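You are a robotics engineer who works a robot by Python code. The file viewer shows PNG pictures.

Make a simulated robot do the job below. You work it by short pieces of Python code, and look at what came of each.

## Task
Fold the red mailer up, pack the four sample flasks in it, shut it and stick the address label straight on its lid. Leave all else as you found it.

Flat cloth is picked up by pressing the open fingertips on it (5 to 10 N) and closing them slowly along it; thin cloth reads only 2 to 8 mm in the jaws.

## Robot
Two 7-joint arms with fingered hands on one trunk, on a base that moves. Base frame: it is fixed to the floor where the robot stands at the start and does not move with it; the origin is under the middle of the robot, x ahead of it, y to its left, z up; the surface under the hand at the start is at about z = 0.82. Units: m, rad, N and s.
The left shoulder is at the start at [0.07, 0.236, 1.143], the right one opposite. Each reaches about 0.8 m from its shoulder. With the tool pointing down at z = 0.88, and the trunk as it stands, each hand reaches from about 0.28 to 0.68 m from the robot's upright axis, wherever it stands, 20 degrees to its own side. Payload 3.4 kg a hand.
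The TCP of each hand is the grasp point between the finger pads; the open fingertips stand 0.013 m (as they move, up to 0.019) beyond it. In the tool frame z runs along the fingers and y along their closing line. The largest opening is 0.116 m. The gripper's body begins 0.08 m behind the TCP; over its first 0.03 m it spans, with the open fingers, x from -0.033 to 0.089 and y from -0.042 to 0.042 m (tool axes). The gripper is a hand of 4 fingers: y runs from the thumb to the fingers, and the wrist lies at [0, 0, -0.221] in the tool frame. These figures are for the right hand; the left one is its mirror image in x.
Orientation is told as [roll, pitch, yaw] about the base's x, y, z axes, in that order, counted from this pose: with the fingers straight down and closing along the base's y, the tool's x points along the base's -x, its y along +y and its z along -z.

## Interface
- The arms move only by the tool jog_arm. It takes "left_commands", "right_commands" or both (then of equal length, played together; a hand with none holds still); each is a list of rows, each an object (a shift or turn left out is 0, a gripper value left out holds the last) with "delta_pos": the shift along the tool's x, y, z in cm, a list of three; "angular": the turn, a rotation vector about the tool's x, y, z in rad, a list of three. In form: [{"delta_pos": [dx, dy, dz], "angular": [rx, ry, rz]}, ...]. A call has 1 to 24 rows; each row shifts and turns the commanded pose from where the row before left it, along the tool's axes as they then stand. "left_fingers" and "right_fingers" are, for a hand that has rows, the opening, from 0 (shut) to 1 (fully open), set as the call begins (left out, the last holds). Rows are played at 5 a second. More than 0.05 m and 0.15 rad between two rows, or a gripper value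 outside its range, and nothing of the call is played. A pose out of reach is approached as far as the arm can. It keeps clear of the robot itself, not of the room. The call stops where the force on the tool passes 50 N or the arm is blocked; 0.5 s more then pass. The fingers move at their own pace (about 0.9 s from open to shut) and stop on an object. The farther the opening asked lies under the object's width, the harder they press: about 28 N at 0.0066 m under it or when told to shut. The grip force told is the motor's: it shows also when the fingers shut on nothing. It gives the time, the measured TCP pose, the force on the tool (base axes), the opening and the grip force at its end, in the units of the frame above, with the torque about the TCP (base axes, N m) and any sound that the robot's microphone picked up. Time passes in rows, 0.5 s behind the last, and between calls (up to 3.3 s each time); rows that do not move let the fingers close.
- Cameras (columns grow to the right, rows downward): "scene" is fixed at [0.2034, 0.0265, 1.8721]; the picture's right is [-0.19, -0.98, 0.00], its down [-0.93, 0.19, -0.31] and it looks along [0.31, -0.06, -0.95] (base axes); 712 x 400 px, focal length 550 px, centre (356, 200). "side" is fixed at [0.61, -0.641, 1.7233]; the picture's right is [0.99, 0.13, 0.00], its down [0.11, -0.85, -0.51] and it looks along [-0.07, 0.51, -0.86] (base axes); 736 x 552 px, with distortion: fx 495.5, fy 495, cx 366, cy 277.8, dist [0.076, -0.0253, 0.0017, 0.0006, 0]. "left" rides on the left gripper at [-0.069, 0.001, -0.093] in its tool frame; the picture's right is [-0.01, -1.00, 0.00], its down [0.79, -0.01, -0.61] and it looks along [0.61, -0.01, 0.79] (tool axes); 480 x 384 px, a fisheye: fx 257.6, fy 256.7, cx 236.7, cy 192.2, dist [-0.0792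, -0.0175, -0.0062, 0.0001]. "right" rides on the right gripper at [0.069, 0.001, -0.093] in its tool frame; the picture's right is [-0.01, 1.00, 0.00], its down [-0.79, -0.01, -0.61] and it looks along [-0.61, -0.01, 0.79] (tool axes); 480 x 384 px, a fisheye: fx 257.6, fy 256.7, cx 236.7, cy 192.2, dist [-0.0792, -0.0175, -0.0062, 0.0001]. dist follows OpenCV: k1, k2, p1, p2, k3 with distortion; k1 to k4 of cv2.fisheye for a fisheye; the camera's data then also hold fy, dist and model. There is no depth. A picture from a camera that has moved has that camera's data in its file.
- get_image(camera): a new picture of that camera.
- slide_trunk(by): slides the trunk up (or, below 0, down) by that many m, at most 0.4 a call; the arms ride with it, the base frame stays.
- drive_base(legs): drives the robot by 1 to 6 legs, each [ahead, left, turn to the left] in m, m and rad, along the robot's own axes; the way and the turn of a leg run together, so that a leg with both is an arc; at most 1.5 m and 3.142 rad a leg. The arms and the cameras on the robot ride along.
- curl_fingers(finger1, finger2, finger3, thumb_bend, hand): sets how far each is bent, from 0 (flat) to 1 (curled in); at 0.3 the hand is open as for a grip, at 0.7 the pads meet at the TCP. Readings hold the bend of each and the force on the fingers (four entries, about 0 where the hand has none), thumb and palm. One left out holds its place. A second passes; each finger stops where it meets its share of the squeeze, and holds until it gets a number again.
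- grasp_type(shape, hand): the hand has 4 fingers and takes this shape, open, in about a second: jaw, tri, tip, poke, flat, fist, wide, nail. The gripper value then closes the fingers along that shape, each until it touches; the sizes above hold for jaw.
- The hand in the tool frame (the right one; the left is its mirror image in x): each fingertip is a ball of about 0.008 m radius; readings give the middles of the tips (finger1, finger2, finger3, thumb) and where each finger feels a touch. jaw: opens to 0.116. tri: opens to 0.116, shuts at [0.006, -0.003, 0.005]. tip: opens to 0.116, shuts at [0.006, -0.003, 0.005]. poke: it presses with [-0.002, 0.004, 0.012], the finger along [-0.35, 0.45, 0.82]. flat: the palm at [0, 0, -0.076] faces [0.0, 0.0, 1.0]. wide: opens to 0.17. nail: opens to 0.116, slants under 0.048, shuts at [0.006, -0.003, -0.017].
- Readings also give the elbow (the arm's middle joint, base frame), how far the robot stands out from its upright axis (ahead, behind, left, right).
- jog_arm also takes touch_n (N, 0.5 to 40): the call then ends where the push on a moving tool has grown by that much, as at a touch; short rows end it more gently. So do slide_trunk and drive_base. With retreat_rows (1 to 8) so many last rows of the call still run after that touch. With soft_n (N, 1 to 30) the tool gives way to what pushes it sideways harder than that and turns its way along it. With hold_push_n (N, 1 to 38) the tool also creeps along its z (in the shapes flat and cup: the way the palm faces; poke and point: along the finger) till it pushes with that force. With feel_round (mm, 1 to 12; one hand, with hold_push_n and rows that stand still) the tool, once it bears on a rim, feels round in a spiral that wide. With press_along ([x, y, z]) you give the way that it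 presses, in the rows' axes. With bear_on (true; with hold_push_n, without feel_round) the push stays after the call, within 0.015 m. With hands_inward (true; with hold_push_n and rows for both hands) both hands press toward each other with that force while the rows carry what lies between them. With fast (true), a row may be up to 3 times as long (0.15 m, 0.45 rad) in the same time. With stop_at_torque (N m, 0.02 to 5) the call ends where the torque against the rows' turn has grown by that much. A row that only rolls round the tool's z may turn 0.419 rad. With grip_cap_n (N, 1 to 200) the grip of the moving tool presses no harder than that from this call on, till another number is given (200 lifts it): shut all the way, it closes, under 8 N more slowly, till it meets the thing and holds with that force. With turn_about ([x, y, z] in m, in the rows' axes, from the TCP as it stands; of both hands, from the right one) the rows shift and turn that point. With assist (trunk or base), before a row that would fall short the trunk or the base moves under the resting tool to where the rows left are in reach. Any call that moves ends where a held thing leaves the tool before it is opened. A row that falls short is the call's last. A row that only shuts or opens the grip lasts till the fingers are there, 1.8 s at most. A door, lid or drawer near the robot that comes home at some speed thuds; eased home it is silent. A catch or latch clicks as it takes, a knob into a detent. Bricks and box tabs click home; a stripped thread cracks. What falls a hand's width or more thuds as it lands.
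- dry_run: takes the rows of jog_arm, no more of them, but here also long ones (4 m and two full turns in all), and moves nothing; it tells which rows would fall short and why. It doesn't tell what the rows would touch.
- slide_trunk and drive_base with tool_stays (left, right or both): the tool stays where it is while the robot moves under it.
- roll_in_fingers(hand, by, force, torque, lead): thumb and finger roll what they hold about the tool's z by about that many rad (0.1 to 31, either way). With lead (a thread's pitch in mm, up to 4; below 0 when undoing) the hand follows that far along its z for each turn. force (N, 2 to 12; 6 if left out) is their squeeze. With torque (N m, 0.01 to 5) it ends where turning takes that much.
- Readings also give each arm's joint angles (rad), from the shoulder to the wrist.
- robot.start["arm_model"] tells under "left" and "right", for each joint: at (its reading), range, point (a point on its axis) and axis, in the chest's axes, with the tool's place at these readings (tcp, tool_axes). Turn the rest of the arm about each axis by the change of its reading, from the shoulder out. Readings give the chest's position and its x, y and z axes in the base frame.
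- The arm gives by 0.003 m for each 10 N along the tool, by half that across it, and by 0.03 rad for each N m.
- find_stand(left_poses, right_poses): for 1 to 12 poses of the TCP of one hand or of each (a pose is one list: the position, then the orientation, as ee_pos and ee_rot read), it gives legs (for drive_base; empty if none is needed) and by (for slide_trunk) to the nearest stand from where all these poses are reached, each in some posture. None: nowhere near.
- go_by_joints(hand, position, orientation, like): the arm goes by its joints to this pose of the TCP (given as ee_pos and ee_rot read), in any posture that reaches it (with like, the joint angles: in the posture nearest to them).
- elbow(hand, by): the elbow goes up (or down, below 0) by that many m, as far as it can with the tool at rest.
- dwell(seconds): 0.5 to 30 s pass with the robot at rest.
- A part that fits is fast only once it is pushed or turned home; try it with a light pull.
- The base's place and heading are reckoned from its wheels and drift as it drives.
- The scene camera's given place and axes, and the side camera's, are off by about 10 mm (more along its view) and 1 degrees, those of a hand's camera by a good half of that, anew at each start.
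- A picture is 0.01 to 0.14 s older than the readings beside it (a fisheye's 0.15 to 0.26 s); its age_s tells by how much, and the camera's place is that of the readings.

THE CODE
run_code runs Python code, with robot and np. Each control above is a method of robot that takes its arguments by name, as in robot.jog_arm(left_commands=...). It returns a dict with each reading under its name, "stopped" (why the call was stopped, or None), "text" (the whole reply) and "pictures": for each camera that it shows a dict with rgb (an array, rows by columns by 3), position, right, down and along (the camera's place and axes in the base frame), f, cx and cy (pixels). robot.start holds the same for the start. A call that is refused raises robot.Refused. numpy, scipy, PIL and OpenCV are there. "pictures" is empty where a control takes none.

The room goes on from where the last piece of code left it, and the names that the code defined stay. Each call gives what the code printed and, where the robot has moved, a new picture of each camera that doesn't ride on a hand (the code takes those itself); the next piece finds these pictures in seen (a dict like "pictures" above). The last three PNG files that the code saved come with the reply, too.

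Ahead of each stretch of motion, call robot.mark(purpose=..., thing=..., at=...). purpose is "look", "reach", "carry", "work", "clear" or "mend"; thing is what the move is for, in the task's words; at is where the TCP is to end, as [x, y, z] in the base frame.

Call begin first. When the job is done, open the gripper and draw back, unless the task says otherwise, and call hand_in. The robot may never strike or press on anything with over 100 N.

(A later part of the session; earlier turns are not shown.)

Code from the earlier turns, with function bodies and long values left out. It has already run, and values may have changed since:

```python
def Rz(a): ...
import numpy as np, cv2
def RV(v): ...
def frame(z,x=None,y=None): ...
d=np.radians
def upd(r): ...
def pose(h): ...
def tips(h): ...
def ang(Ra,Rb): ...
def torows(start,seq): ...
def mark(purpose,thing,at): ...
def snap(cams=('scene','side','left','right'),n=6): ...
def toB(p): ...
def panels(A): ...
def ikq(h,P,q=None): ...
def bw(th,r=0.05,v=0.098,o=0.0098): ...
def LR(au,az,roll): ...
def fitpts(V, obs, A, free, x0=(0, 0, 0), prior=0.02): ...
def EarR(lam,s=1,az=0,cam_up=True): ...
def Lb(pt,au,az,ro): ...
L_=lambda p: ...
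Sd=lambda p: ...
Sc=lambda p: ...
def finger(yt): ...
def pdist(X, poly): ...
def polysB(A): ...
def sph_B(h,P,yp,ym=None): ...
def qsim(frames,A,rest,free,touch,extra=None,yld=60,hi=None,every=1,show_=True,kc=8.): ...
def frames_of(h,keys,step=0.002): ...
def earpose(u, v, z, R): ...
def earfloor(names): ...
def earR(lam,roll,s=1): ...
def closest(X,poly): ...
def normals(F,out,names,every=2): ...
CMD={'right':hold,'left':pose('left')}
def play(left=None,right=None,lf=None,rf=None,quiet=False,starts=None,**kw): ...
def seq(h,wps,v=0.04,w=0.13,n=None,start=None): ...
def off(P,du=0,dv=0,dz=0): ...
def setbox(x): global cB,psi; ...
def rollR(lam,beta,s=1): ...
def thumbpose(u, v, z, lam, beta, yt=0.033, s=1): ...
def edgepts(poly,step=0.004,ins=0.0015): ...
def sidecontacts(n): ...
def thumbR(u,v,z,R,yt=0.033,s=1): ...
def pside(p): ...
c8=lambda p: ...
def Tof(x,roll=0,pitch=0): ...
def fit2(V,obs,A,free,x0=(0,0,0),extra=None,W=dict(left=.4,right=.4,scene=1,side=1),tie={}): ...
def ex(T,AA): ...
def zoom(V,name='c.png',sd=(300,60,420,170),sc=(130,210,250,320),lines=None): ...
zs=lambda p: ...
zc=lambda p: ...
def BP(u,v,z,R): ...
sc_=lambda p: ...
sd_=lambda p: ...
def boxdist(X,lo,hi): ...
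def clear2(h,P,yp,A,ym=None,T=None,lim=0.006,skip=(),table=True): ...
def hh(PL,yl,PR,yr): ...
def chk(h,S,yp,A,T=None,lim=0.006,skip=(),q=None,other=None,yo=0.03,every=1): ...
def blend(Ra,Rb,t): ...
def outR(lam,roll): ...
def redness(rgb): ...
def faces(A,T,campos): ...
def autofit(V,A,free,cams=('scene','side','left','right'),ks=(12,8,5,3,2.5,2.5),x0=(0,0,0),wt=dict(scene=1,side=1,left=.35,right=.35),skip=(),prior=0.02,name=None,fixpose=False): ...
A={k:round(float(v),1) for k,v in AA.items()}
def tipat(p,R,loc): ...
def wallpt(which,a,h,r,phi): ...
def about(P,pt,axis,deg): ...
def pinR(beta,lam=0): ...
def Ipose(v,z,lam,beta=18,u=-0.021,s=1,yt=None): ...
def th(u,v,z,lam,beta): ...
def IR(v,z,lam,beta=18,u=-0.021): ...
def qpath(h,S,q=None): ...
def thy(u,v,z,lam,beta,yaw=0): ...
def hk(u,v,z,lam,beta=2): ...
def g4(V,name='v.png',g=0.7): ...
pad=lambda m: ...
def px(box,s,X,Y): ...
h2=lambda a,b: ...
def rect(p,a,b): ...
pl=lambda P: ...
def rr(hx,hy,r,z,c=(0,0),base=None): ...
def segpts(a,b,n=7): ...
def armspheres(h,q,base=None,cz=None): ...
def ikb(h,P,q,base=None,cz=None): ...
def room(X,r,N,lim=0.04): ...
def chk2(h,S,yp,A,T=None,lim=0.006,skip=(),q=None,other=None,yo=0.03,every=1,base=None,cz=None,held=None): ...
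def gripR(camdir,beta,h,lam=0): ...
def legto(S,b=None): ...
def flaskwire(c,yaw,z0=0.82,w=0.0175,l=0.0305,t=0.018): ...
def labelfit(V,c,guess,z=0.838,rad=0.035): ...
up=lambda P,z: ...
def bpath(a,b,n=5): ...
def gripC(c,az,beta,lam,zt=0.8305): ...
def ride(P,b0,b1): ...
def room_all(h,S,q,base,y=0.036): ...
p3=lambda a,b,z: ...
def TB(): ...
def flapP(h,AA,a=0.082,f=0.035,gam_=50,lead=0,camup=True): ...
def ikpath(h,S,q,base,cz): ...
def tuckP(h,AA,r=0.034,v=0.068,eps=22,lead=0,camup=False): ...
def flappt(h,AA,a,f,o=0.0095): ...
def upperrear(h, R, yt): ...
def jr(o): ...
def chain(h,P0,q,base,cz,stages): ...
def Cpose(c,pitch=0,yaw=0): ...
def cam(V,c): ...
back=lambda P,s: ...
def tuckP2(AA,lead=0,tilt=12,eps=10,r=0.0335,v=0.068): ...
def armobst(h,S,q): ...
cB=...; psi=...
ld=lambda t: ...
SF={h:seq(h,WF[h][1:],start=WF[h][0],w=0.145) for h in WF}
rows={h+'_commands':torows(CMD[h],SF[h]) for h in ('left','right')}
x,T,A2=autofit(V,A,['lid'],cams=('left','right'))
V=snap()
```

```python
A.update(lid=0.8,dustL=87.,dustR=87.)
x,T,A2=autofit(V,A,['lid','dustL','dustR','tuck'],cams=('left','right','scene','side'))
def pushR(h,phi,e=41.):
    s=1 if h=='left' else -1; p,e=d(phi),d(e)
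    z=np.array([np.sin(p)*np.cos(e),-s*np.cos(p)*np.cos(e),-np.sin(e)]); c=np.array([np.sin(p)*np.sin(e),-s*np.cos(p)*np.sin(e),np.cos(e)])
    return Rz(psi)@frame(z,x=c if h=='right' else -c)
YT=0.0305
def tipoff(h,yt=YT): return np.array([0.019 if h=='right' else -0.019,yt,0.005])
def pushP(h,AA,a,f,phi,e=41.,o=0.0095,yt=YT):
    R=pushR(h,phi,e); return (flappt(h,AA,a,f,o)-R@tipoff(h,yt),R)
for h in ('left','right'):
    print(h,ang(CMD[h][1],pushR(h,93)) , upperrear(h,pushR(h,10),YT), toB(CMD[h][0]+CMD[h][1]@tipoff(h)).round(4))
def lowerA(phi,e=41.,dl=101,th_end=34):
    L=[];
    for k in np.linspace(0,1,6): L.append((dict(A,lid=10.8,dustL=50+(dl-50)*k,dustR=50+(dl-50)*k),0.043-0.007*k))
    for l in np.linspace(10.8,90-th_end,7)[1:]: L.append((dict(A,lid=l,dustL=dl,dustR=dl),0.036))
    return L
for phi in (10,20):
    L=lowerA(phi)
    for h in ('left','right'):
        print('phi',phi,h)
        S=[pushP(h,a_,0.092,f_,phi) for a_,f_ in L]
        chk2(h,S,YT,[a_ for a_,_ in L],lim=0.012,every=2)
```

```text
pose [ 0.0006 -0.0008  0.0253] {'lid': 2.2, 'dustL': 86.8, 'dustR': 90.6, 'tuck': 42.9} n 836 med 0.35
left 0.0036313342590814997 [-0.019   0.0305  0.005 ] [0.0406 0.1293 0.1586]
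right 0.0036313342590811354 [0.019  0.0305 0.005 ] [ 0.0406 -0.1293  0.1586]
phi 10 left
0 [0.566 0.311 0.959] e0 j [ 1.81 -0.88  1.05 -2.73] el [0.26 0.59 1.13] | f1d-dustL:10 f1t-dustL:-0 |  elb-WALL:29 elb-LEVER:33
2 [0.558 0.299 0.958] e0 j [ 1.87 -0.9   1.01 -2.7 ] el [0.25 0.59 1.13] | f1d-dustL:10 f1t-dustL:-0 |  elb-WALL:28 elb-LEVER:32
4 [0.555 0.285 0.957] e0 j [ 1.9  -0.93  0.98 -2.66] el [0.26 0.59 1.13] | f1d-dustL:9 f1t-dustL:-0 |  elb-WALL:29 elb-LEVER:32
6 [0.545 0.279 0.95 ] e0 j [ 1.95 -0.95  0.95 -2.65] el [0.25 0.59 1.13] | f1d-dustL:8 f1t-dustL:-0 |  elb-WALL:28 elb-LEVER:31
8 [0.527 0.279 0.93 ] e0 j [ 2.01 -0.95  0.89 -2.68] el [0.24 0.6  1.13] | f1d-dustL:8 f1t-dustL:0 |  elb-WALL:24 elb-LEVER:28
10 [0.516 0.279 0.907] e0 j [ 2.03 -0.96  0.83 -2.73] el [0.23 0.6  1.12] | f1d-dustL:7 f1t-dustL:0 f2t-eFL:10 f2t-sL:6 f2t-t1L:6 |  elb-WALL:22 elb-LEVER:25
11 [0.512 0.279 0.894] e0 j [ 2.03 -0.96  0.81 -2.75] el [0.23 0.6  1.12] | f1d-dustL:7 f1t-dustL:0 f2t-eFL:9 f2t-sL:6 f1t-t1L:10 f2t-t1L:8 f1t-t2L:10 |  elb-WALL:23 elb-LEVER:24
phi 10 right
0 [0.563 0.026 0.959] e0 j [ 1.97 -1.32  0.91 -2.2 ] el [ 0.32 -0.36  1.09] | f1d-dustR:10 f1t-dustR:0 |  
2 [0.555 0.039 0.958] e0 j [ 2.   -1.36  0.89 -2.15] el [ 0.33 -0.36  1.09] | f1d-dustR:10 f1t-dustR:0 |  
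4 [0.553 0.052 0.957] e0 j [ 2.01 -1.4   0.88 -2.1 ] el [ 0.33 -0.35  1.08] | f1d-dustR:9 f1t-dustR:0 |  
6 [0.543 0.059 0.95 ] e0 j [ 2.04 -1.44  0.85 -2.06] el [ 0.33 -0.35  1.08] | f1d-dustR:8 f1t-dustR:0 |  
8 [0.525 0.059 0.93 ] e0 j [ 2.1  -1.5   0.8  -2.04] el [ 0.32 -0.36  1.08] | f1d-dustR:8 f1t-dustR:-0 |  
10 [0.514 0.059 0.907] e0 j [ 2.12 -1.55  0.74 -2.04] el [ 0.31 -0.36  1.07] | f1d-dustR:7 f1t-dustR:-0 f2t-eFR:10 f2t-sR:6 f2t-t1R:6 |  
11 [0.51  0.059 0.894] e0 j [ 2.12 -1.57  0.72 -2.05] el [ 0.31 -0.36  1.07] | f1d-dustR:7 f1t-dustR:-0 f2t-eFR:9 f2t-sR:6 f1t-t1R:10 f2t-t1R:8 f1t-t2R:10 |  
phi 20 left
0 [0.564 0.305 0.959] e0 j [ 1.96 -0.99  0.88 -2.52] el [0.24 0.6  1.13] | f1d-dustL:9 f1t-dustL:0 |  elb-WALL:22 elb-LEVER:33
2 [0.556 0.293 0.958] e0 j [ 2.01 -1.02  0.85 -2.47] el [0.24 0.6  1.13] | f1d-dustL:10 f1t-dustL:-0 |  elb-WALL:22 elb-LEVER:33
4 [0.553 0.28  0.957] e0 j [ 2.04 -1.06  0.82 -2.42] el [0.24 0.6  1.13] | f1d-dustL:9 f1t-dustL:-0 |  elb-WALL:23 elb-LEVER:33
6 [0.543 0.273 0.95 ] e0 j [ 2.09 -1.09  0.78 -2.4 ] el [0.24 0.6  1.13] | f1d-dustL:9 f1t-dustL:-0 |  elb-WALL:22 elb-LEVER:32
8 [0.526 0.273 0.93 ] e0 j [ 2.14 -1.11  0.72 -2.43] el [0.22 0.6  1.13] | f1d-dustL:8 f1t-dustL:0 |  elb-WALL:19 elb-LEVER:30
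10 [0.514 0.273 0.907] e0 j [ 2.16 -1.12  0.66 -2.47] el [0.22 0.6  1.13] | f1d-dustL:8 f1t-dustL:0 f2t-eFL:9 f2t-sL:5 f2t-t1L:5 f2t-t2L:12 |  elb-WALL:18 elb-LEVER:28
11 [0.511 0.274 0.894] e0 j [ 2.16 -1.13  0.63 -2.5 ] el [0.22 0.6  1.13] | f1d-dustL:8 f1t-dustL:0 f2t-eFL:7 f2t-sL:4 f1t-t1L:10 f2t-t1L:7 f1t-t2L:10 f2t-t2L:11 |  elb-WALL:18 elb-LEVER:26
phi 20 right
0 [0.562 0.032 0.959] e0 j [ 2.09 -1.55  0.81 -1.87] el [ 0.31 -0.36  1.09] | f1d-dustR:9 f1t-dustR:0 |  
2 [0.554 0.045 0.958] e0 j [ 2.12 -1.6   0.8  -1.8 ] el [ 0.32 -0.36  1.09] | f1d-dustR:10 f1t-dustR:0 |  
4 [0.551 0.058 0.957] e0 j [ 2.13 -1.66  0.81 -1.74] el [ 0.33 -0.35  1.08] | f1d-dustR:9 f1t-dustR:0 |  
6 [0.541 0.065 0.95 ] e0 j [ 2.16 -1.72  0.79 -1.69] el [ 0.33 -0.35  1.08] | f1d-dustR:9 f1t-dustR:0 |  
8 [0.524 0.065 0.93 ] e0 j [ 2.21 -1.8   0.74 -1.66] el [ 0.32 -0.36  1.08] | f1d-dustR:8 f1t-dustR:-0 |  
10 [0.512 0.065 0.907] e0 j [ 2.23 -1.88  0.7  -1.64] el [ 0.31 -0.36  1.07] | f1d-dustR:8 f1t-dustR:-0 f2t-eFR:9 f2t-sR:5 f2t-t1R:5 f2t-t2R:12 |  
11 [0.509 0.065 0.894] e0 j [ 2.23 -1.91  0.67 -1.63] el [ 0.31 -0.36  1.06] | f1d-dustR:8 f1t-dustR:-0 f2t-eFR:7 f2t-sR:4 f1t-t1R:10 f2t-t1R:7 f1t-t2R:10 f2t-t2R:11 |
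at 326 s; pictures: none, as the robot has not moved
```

```python
setbox(x*np.r_[1,1,0.8,[1]*(len(x)-3)]); print(cB,psi)
A0=dict(A,lid=10.8,dustL=50.,dustR=50.)
SW={}
for h in ('left','right'):
    R0=CMD[h][1]; p0=CMD[h][0]+R0@tipoff(h); Pe=pushP(h,A0,0.092,0.043,10,o=0.015); p1=Pe[0]+Pe[1]@tipoff(h)
    print(h,toB(p0).round(4),toB(p1).round(4))
    from scipy.spatial.transform import Rotation as Ro
    rv=Ro.from_matrix(Pe[1]@R0.T).as_rotvec(); S=[]
    ks=np.r_[0.0,0.05,np.linspace(0.05,0.96,11)[1:],1.0]
    kp=np.r_[0.15,0.45,0.7,0.85,0.95,[1]*8]
    for k,k2 in zip(ks,kp):
        R=RV(rv*k)@R0; p=p0+(p1-p0)*k2; S.append((p-R@tipoff(h),R))
    SW[h]=S
    # flap angle allowed by outer tips
    AL=[]
    for P in S:
        k='dustL' if h=='left' else 'dustR'; s=1 if h=='left' else -1
        for dl in np.arange(50,90,0.5):
            W=np.linalg.inv(TB()@panels(dict(A0,**{k:dl}))[k][0]); ok=True
            for xx in (0.019,-0.019):
                t=P[0]+P[1]@[xx,YT,0.005]; q=W[:3,:3]@t+W[:3,3]
                if s*q[1]-0.097<0.06 and -q[2]<0.011: ok=False
            if ok: break
        AL.append(dict(A0,dustL=dl,dustR=dl))
    print([a_['dustL'] for a_ in AL])
    chk2(h,S,YT,AL,lim=0.012)
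rows={h+'_commands':torows(CMD[h],SW[h]) for h in ('left','right')}
print(robot.dry_run(**rows)['text'])
```

```text
box [0.5753 0.1678 0.823 ] 0.0108
[0.57530739 0.16779476 0.823     ] 0.010802799418400615
left [0.0426 0.1293 0.1586] [0.0258 0.1361 0.1482]
[np.float64(60.5), np.float64(60.0), np.float64(50.0), np.float64(50.0), np.float64(50.0), np.float64(50.0), np.float64(50.0), np.float64(50.0), np.float64(50.0), np.float64(50.0), np.float64(50.0), np.float64(50.0), np.float64(50.0)]
0 [0.599 0.267 0.969] e0 j [ 2.35 -2.58  1.45 -0.17] el [0.33 0.55 1.1 ] | thd-lid:3 tht-lid:-4 palm-tuck:5 thd-tuck:11 thp-tuck:5 f2d-dustL:0 f2t-dustL:0 |  
1 [0.592 0.271 0.966] e0 j [ 2.39 -2.57  1.36 -0.23] el [0.31 0.56 1.11] | tht-lid:6 f2d-dustL:4 f2t-dustL:0 |  elb-LEVER:37
2 [0.584 0.275 0.963] e0 j [ 2.42 -2.53  1.19 -0.35] el [0.29 0.58 1.11] | f1d-dustL:8 f1t-dustL:8 f2d-dustL:6 f2t-dustL:-2 |  elb-LEVER:30
3 [0.578 0.279 0.962] e0 j [ 2.43 -2.46  1.02 -0.51] el [0.26 0.59 1.12] | f1d-dustL:8 f1t-dustL:7 f2d-dustL:11 f2t-dustL:2 |  elb-WALL:32 elb-LEVER:28
4 [0.573 0.283 0.961] e0 j [ 2.42 -2.34  0.86 -0.7 ] el [0.24 0.6  1.13] | f1d-dustL:9 f1t-dustL:6 f2t-dustL:6 |  elb-WALL:24 elb-LEVER:30
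5 [0.57  0.287 0.96 ] e0 j [ 2.38 -2.15  0.72 -0.97] el [0.23 0.6  1.13] | f1d-dustL:10 f1t-dustL:6 f2t-dustL:9 |  elb-WALL:20 elb-LEVER:33
6 [0.568 0.291 0.96 ] e0 j [ 2.33 -1.9   0.64 -1.29] el [0.22 0.6  1.14] | f1d-dustL:11 f1t-dustL:6 f2t-dustL:10 |  elb-WALL:18 elb-LEVER:35
7 [0.566 0.295 0.96 ] e0 j [ 2.26 -1.61  0.62 -1.65] el [0.21 0.6  1.14] | f1d-dustL:12 f1t-dustL:6 |  elb-WALL:17 elb-LEVER:36
8 [0.565 0.299 0.96 ] e0 j [ 2.17 -1.35  0.66 -1.99] el [0.21 0.6  1.14] | f1t-dustL:6 |  elb-WALL:17 elb-LEVER:36
9 [0.565 0.304 0.96 ] e0 j [ 2.08 -1.15  0.74 -2.27] el [0.22 0.6  1.14] | f1t-dustL:6 |  elb-WALL:19 elb-LEVER:35
10 [0.565 0.308 0.96 ] e0 j [ 1.98 -1.01  0.86 -2.49] el [0.23 0.6  1.13] | f1t-dustL:6 |  elb-WALL:21 elb-LEVER:33
11 [0.566 0.313 0.96 ] e0 j [ 1.87 -0.92  0.98 -2.66] el [0.25 0.59 1.13] | f1t-dustL:6 |  elb-WALL:25 elb-LEVER:32
12 [0.567 0.315 0.96 ] e0 j [ 1.82 -0.89  1.04 -2.72] el [0.25 0.59 1.13] | f1t-dustL:6 |  elb-WALL:28 elb-LEVER:32
right [ 0.0374 -0.1293  0.1586] [ 0.0258 -0.1361  0.1482]
[np.float64(63.5), np.float64(62.0), np.float64(50.0), np.float64(50.0), np.float64(50.0), np.float64(50.0), np.float64(50.0), np.float64(50.0), np.float64(50.0), np.float64(50.0), np.float64(50.0), np.float64(50.0), np.float64(50.0)]
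0 [0.598 0.069 0.969] e0 j [ 2.07 -2.83  1.82 -0.2 ] el [ 0.4  -0.21  1.03] | thd-lid:5 tht-lid:-2 palm-tuck:7 thd-tuck:12 thp-tuck:6 f2d-dustR:1 f2t-dustR:0 |  
1 [0.592 0.066 0.966] e0 j [ 2.13 -2.81  1.76 -0.24] el [ 0.4  -0.23  1.03] | tht-lid:6 f2d-dustR:5 f2t-dustR:0 |  
2 [0.586 0.062 0.963] e0 j [ 2.21 -2.76  1.64 -0.33] el [ 0.39 -0.26  1.03] | f1d-dustR:7 f1t-dustR:7 f2d-dustR:7 f2t-dustR:-1 |  
3 [0.58  0.058 0.962] e0 j [ 2.27 -2.7   1.5  -0.43] el [ 0.37 -0.28  1.03] | f1d-dustR:7 f1t-dustR:6 f2d-dustR:11 f2t-dustR:2 |  
4 [0.576 0.054 0.961] e0 j [ 2.3  -2.62  1.35 -0.55] el [ 0.36 -0.3   1.04] | f1d-dustR:8 f1t-dustR:6 f2t-dustR:6 |  
5 [0.573 0.05  0.96 ] e0 j [ 2.32 -2.51  1.2  -0.69] el [ 0.35 -0.32  1.05] | f1d-dustR:9 f1t-dustR:5 f2t-dustR:8 |  
6 [0.571 0.045 0.96 ] e0 j [ 2.3  -2.37  1.06 -0.86] el [ 0.33 -0.34  1.06] | f1d-dustR:11 f1t-dustR:5 f2t-dustR:10 |  
7 [0.569 0.041 0.96 ] e0 j [ 2.27 -2.19  0.93 -1.07] el [ 0.32 -0.35  1.07] | f1d-dustR:12 f1t-dustR:5 |  
8 [0.568 0.037 0.96 ] e0 j [ 2.22 -1.98  0.84 -1.33] el [ 0.32 -0.36  1.08] | f1t-dustR:5 |  
9 [0.568 0.032 0.96 ] e0 j [ 2.15 -1.75  0.81 -1.62] el [ 0.31 -0.36  1.08] | f1t-dustR:5 |  
10 [0.568 0.027 0.96 ] e0 j [ 2.06 -1.53  0.84 -1.91] el [ 0.31 -0.36  1.08] | f1t-dustR:5 |  
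11 [0.569 0.023 0.96 ] e0 j [ 1.97 -1.36  0.92 -2.16] el [ 0.32 -0.36  1.08] | f1t-dustR:5 |  
12 [0.57  0.021 0.96 ] e0 j [ 1.92 -1.3   0.96 -2.25] el [ 0.32 -0.35  1.08] | f1t-dustR:5 |  
every row is in reach
left fingertips at the last pose, as now bent (base frame): [[0.575, 0.301, 0.972], [0.573, 0.327, 0.945], [0.559, 0.326, 0.945], [0.561, 0.298, 0.972]]
right fingertips at the last pose, as now bent (base frame): [[0.577, 0.035, 0.972], [0.575, 0.011, 0.942], [0.562, 0.012, 0.943], [0.564, 0.038, 0.97]]
at 326 s; pictures: scene, side
```

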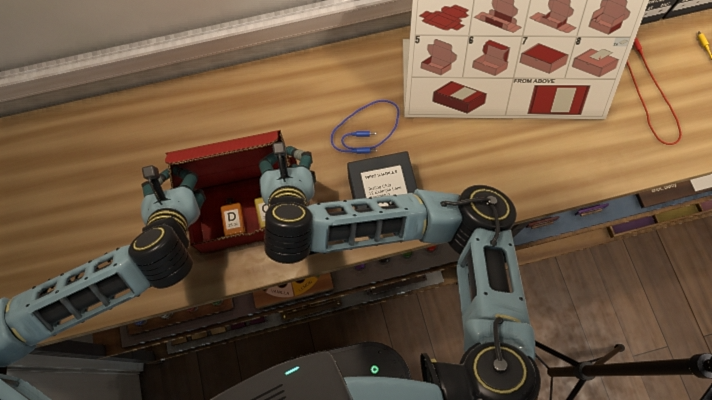

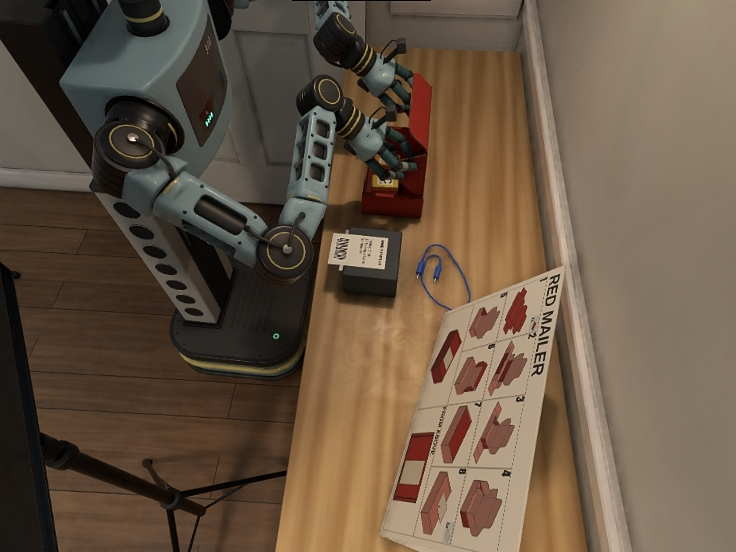

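```python
mark('reach','dust flaps of the mailer lid',SW['right'][-1][0])
r=play(left=SW['left'],right=SW['right'],lf=0.265,rf=0.39)
V=snap(); g4(V)
x,T,A2=autofit(V,A0,['lid','dustL','dustR','tuck'],cams=('left','right','scene','side'))
```

```text
13 rows
t 328.7 stopped None base [0.0986, 0.0973, -0.003] chest [0.0987, 0.0963, 1.1471]
  left pos [0.566, 0.3154, 0.9609] rot [-0.002, -0.858, -1.384] F [0.0, 0.6, 0.5] M [0.0, 0.03, 0.0] gap 0.0459 gf 0.0 ff [0.0, 0.1, 0.0, 0.1, 0.1, 0.0]
     q [1.243, 1.347, -1.33, 1.829, -0.897, 1.047, -2.719] elbow [0.2517, 0.5915, 1.1303]
  right pos [0.5674, 0.0224, 0.9599] rot [0.001, 0.854, -1.738] F [0.4, 0.4, 0.3] M [0.01, 0.0, -0.01] gap 0.0449 gf 0.2 ff [0.1, 0.0, 0.1, 0.0, 0.0, 0.0]
     q [1.168, 1.025, -1.232, 1.944, -1.272, 0.913, -2.251] elbow [0.3208, -0.3591, 1.0957]
  > left joints allow a turn about the tool's z of: [0.175, -5.76]
  > right joints allow a turn about the tool's z of: [5.411, -0.698]
pose [-0.0043 -0.0002 -0.0016] {'lid': 11.0, 'dustL': 40.9, 'dustR': 41.5, 'tuck': 46.3} n 1057 med 0.39
at 329 s; pictures: scene, side, v.png
```

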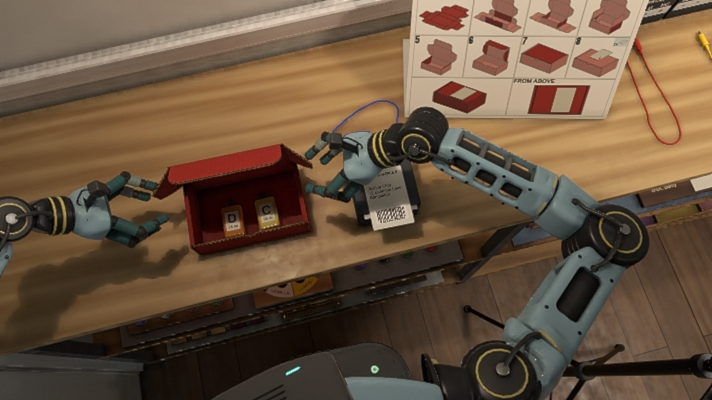

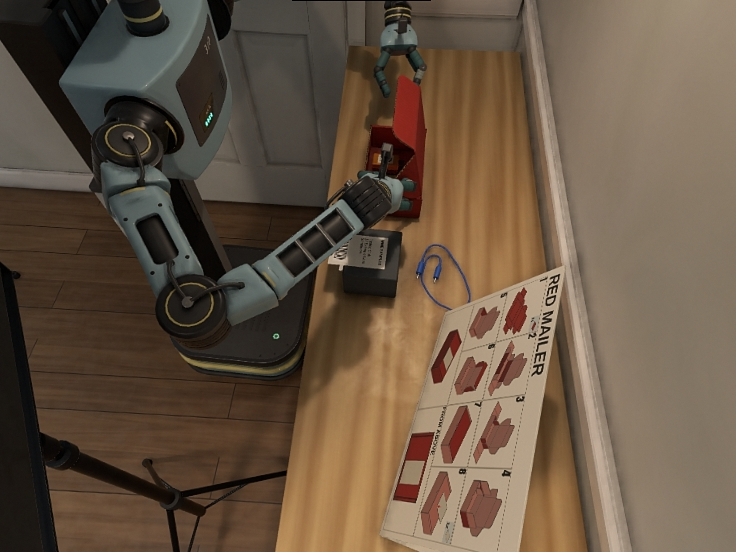

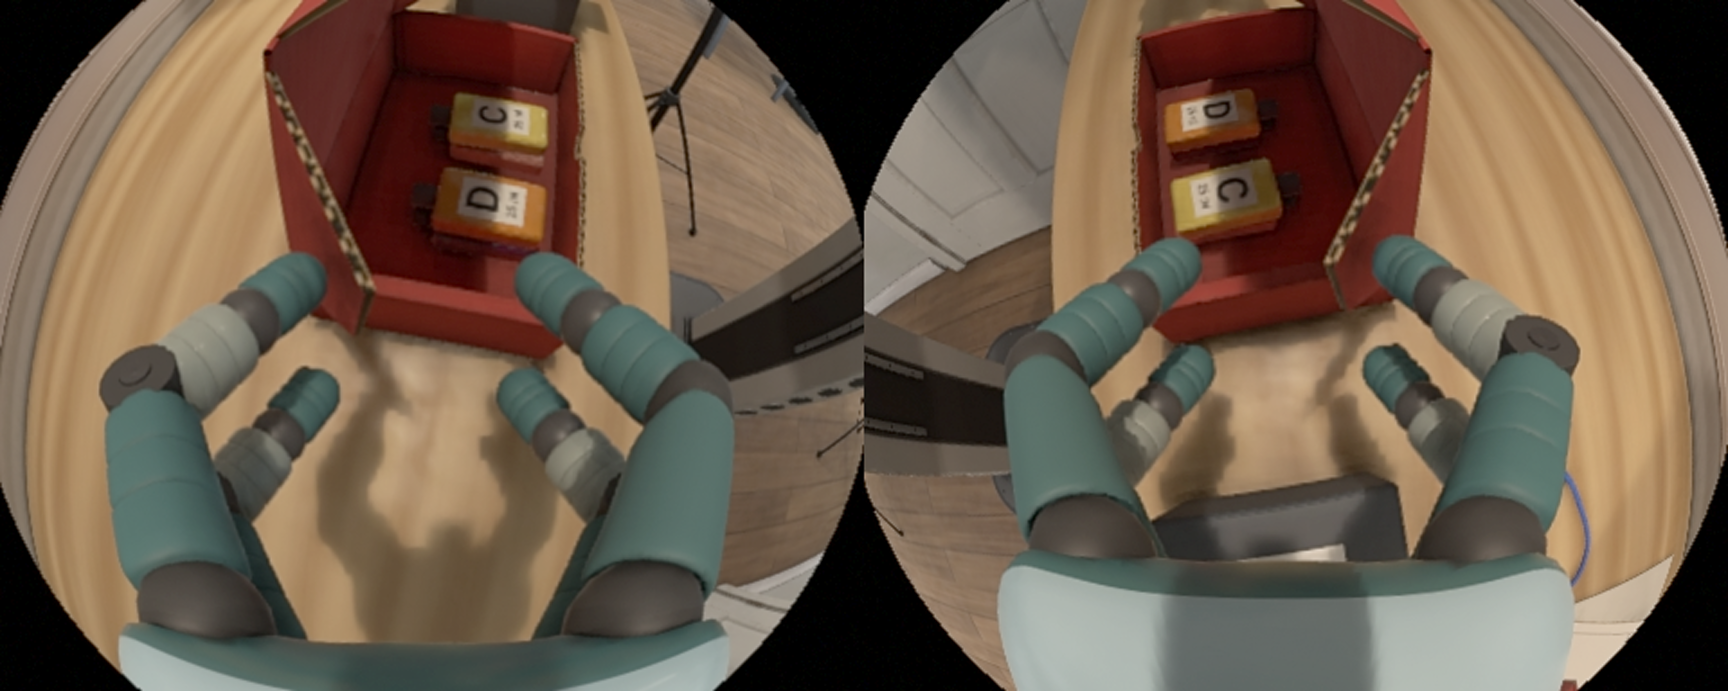

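```python
setbox(x); A=dict(A2)
def inflap(h,AA,t):
    s=1 if h=='left' else -1; W=np.linalg.inv(TB()@panels(AA)['dustL' if s>0 else 'dustR'][0]); p=W[:3,:3]@t+W[:3,3]
    return np.array([p[0]-0.131,s*p[1]-0.097,-p[2]-0.0015])
for h in ('left','right'):
    P=pose(h); print(h,(1000*inflap(h,A,np.array(tips(h)[0]))).round(1),(1000*inflap(h,A,P[0]+P[1]@tipoff(h))).round(1),(1000*inflap(h,A,CMD[h][0]+CMD[h][1]@tipoff(h))).round(1))
for cams in (('left',),('right',),('scene','side')):
    x_,T_,A_=autofit(V,A,['lid','dustL','dustR'] if len(cams)>1 else ['lid','dustL' if cams[0]=='left' else 'dustR'],cams=cams,name='b.png')
x_,T_,A_=autofit(V,A,['lid','dustL','dustR','tuck','back'],cams=('left','right','scene','side'))
```

```text
box [0.571  0.1676 0.823 ] 0.0092
left [93.3 43.7 11.1] [92.2 43.1 11.7] [91.3 42.1 11.5]
right [91.4 41.4  9.8] [91.4 42.   9.2] [91.2 41.4 12. ]
pose [-0.0026  0.0012  0.0045] {'lid': 11.5, 'dustL': 40.0} n 178 med 0.25
pose [ 0.0005 -0.0007  0.012 ] {'lid': 10.7, 'dustR': 171.3} n 198 med 0.09
pose [ 0.0003 -0.0003  0.0006] {'lid': 11.1, 'dustL': 41.2, 'dustR': 41.9} n 729 med 0.38
pose [ 0.0002 -0.      0.0002] {'lid': 10.3, 'dustL': 40.6, 'dustR': 41.4, 'tuck': 46.5, 'back': 91.0} n 1074 med 0.37
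at 329 s; pictures: b.png, h_b.png
```

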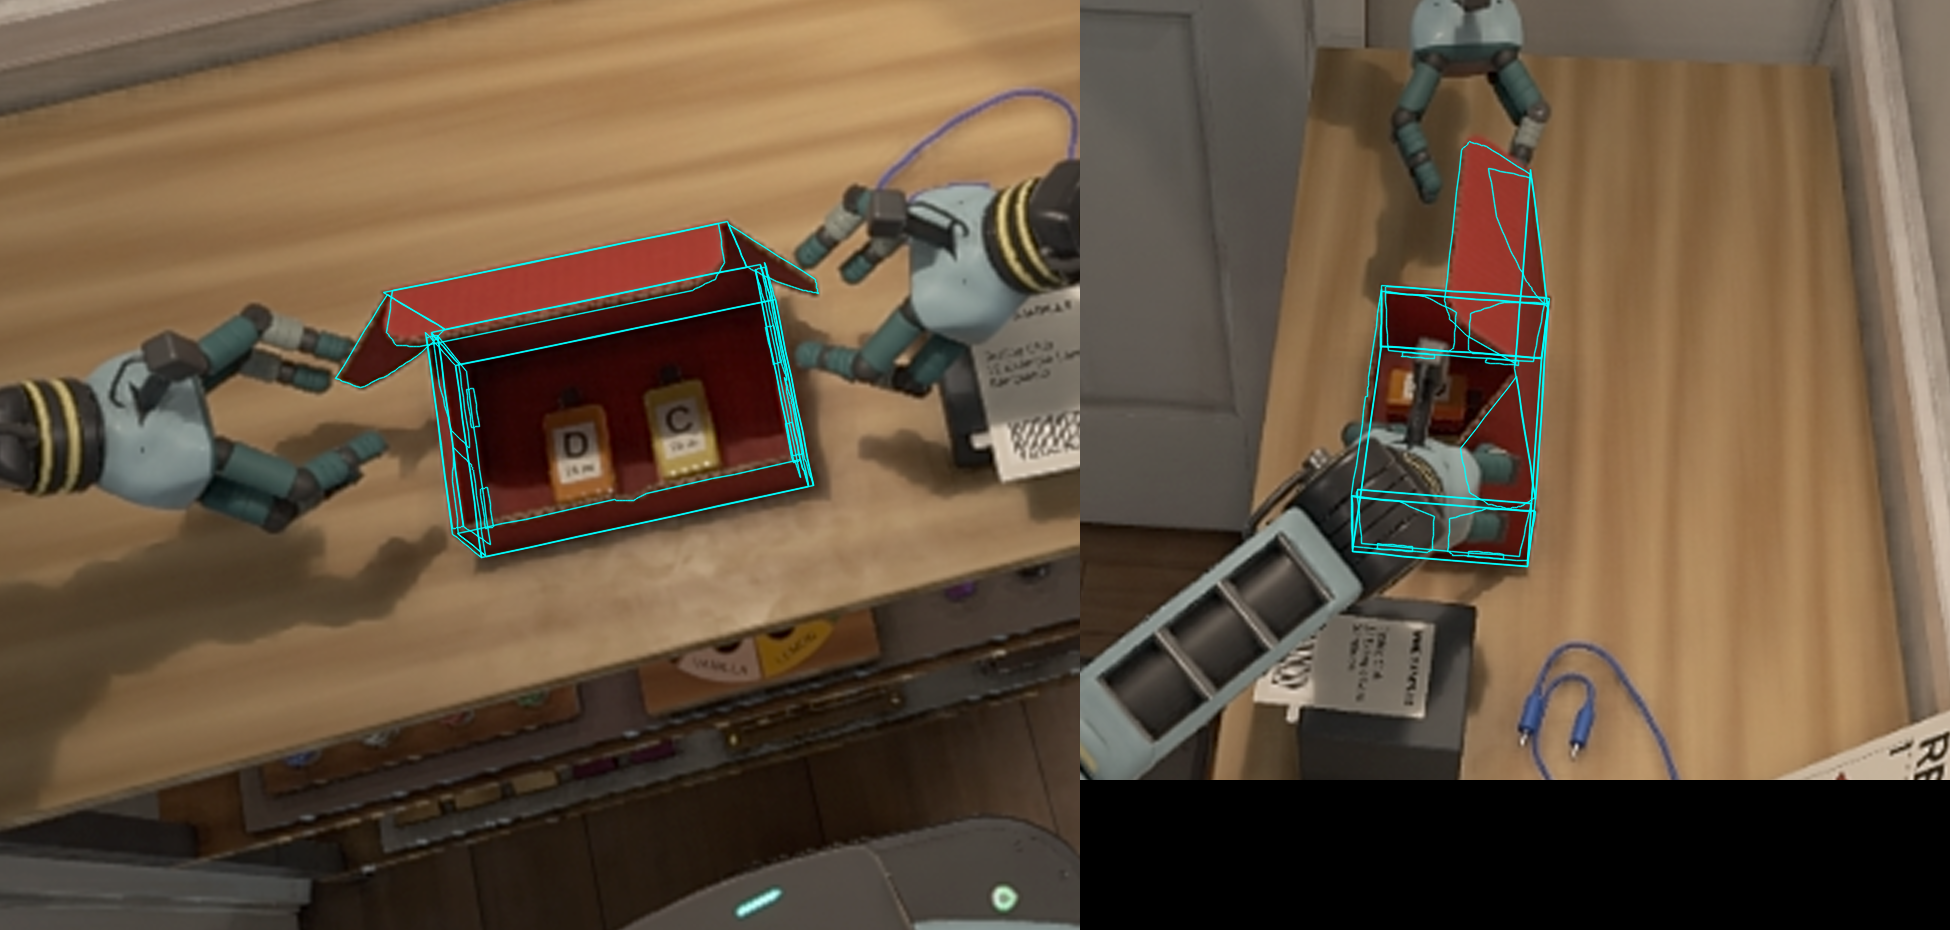

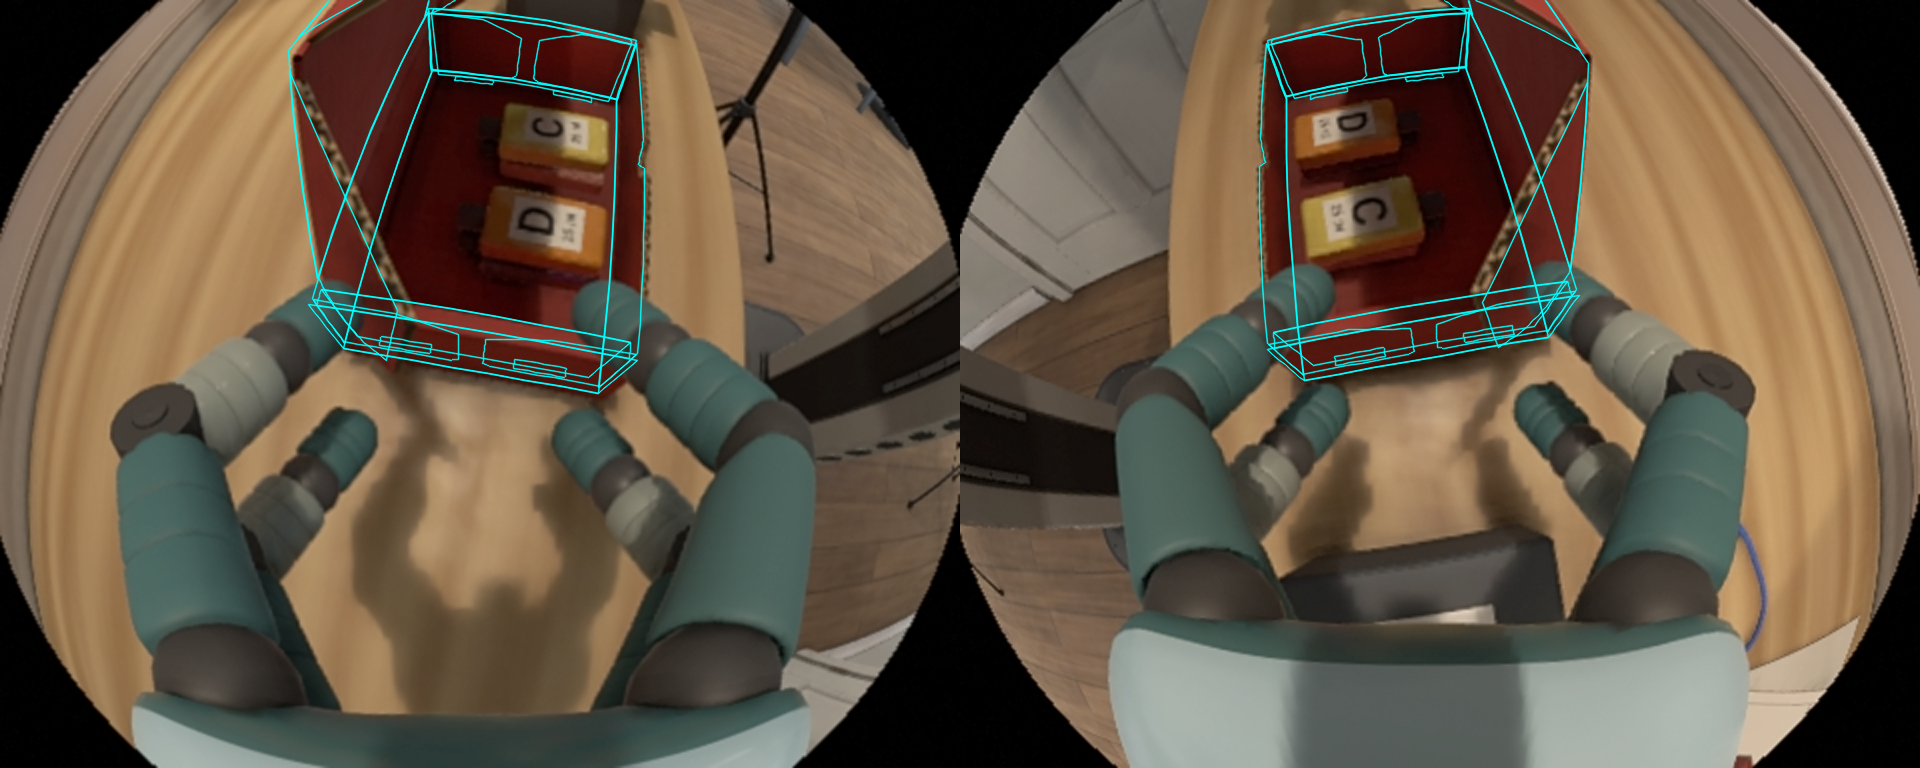

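```python
SP={}
ks=np.array([0.06,0.17,0.31,0.47,0.63,0.78,0.91,1.0])
for h in ('left','right'):
    SP[h]=[pushP(h,dict(A,lid=11.,dustL=41+60*k,dustR=41+60*k),0.092,0.0435-0.008*k,10) for k in ks]
mark('work','dust flaps of the mailer lid',SP['right'][-1][0])
r=play(left=SP['left'],right=SP['right'])
V=snap(); g4(V)
A1=dict(A,dustL=100.,dustR=100.)
x,T,A2=autofit(V,A1,['lid'],cams=('left','right','scene','side'),name='b.png')
```

```text
8 rows
t 330.8 stopped None base [0.0986, 0.0973, -0.003] chest [0.0988, 0.0964, 1.1471]
  left pos [0.5496, 0.2777, 0.9578] rot [-0.006, -0.856, -1.38] F [0.1, 2.9, -1.2] M [-0.02, 0.03, 0.12] gap 0.0458 gf 0.0 ff [2.5, 0.0, 0.0, 0.0, 0.0, 0.0]
     q [1.23, 1.344, -1.335, 1.963, -0.974, 0.951, -2.594] elbow [0.2514, 0.5926, 1.126]
  right pos [0.5496, 0.0555, 0.957] rot [0.0, 0.853, -1.741] F [0.2, -2.6, 0.9] M [0.02, -0.01, -0.07] gap 0.0451 gf 0.0 ff [2.4, 0.1, 0.0, 0.1, 0.0, 0.0]
     q [1.176, 0.97, -1.265, 2.019, -1.395, 0.862, -2.093] elbow [0.3346, -0.3499, 1.0884]
  > left_touch: [[-0.0236, 0.0341, 0.0141], -, -, -]
  > right_touch: [[0.0229, 0.0334, 0.0127], -, -, -]
  > left joints allow a turn about the tool's z of: [0.349, -5.585]
  > right joints allow a turn about the tool's z of: [6.109, -0.873]
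pose [ 0.0002 -0.0002  0.0055] {'lid': 11.5} n 1058 med 0.48
at 331 s; pictures: scene, side, v.png, b.png, h_b.png
```

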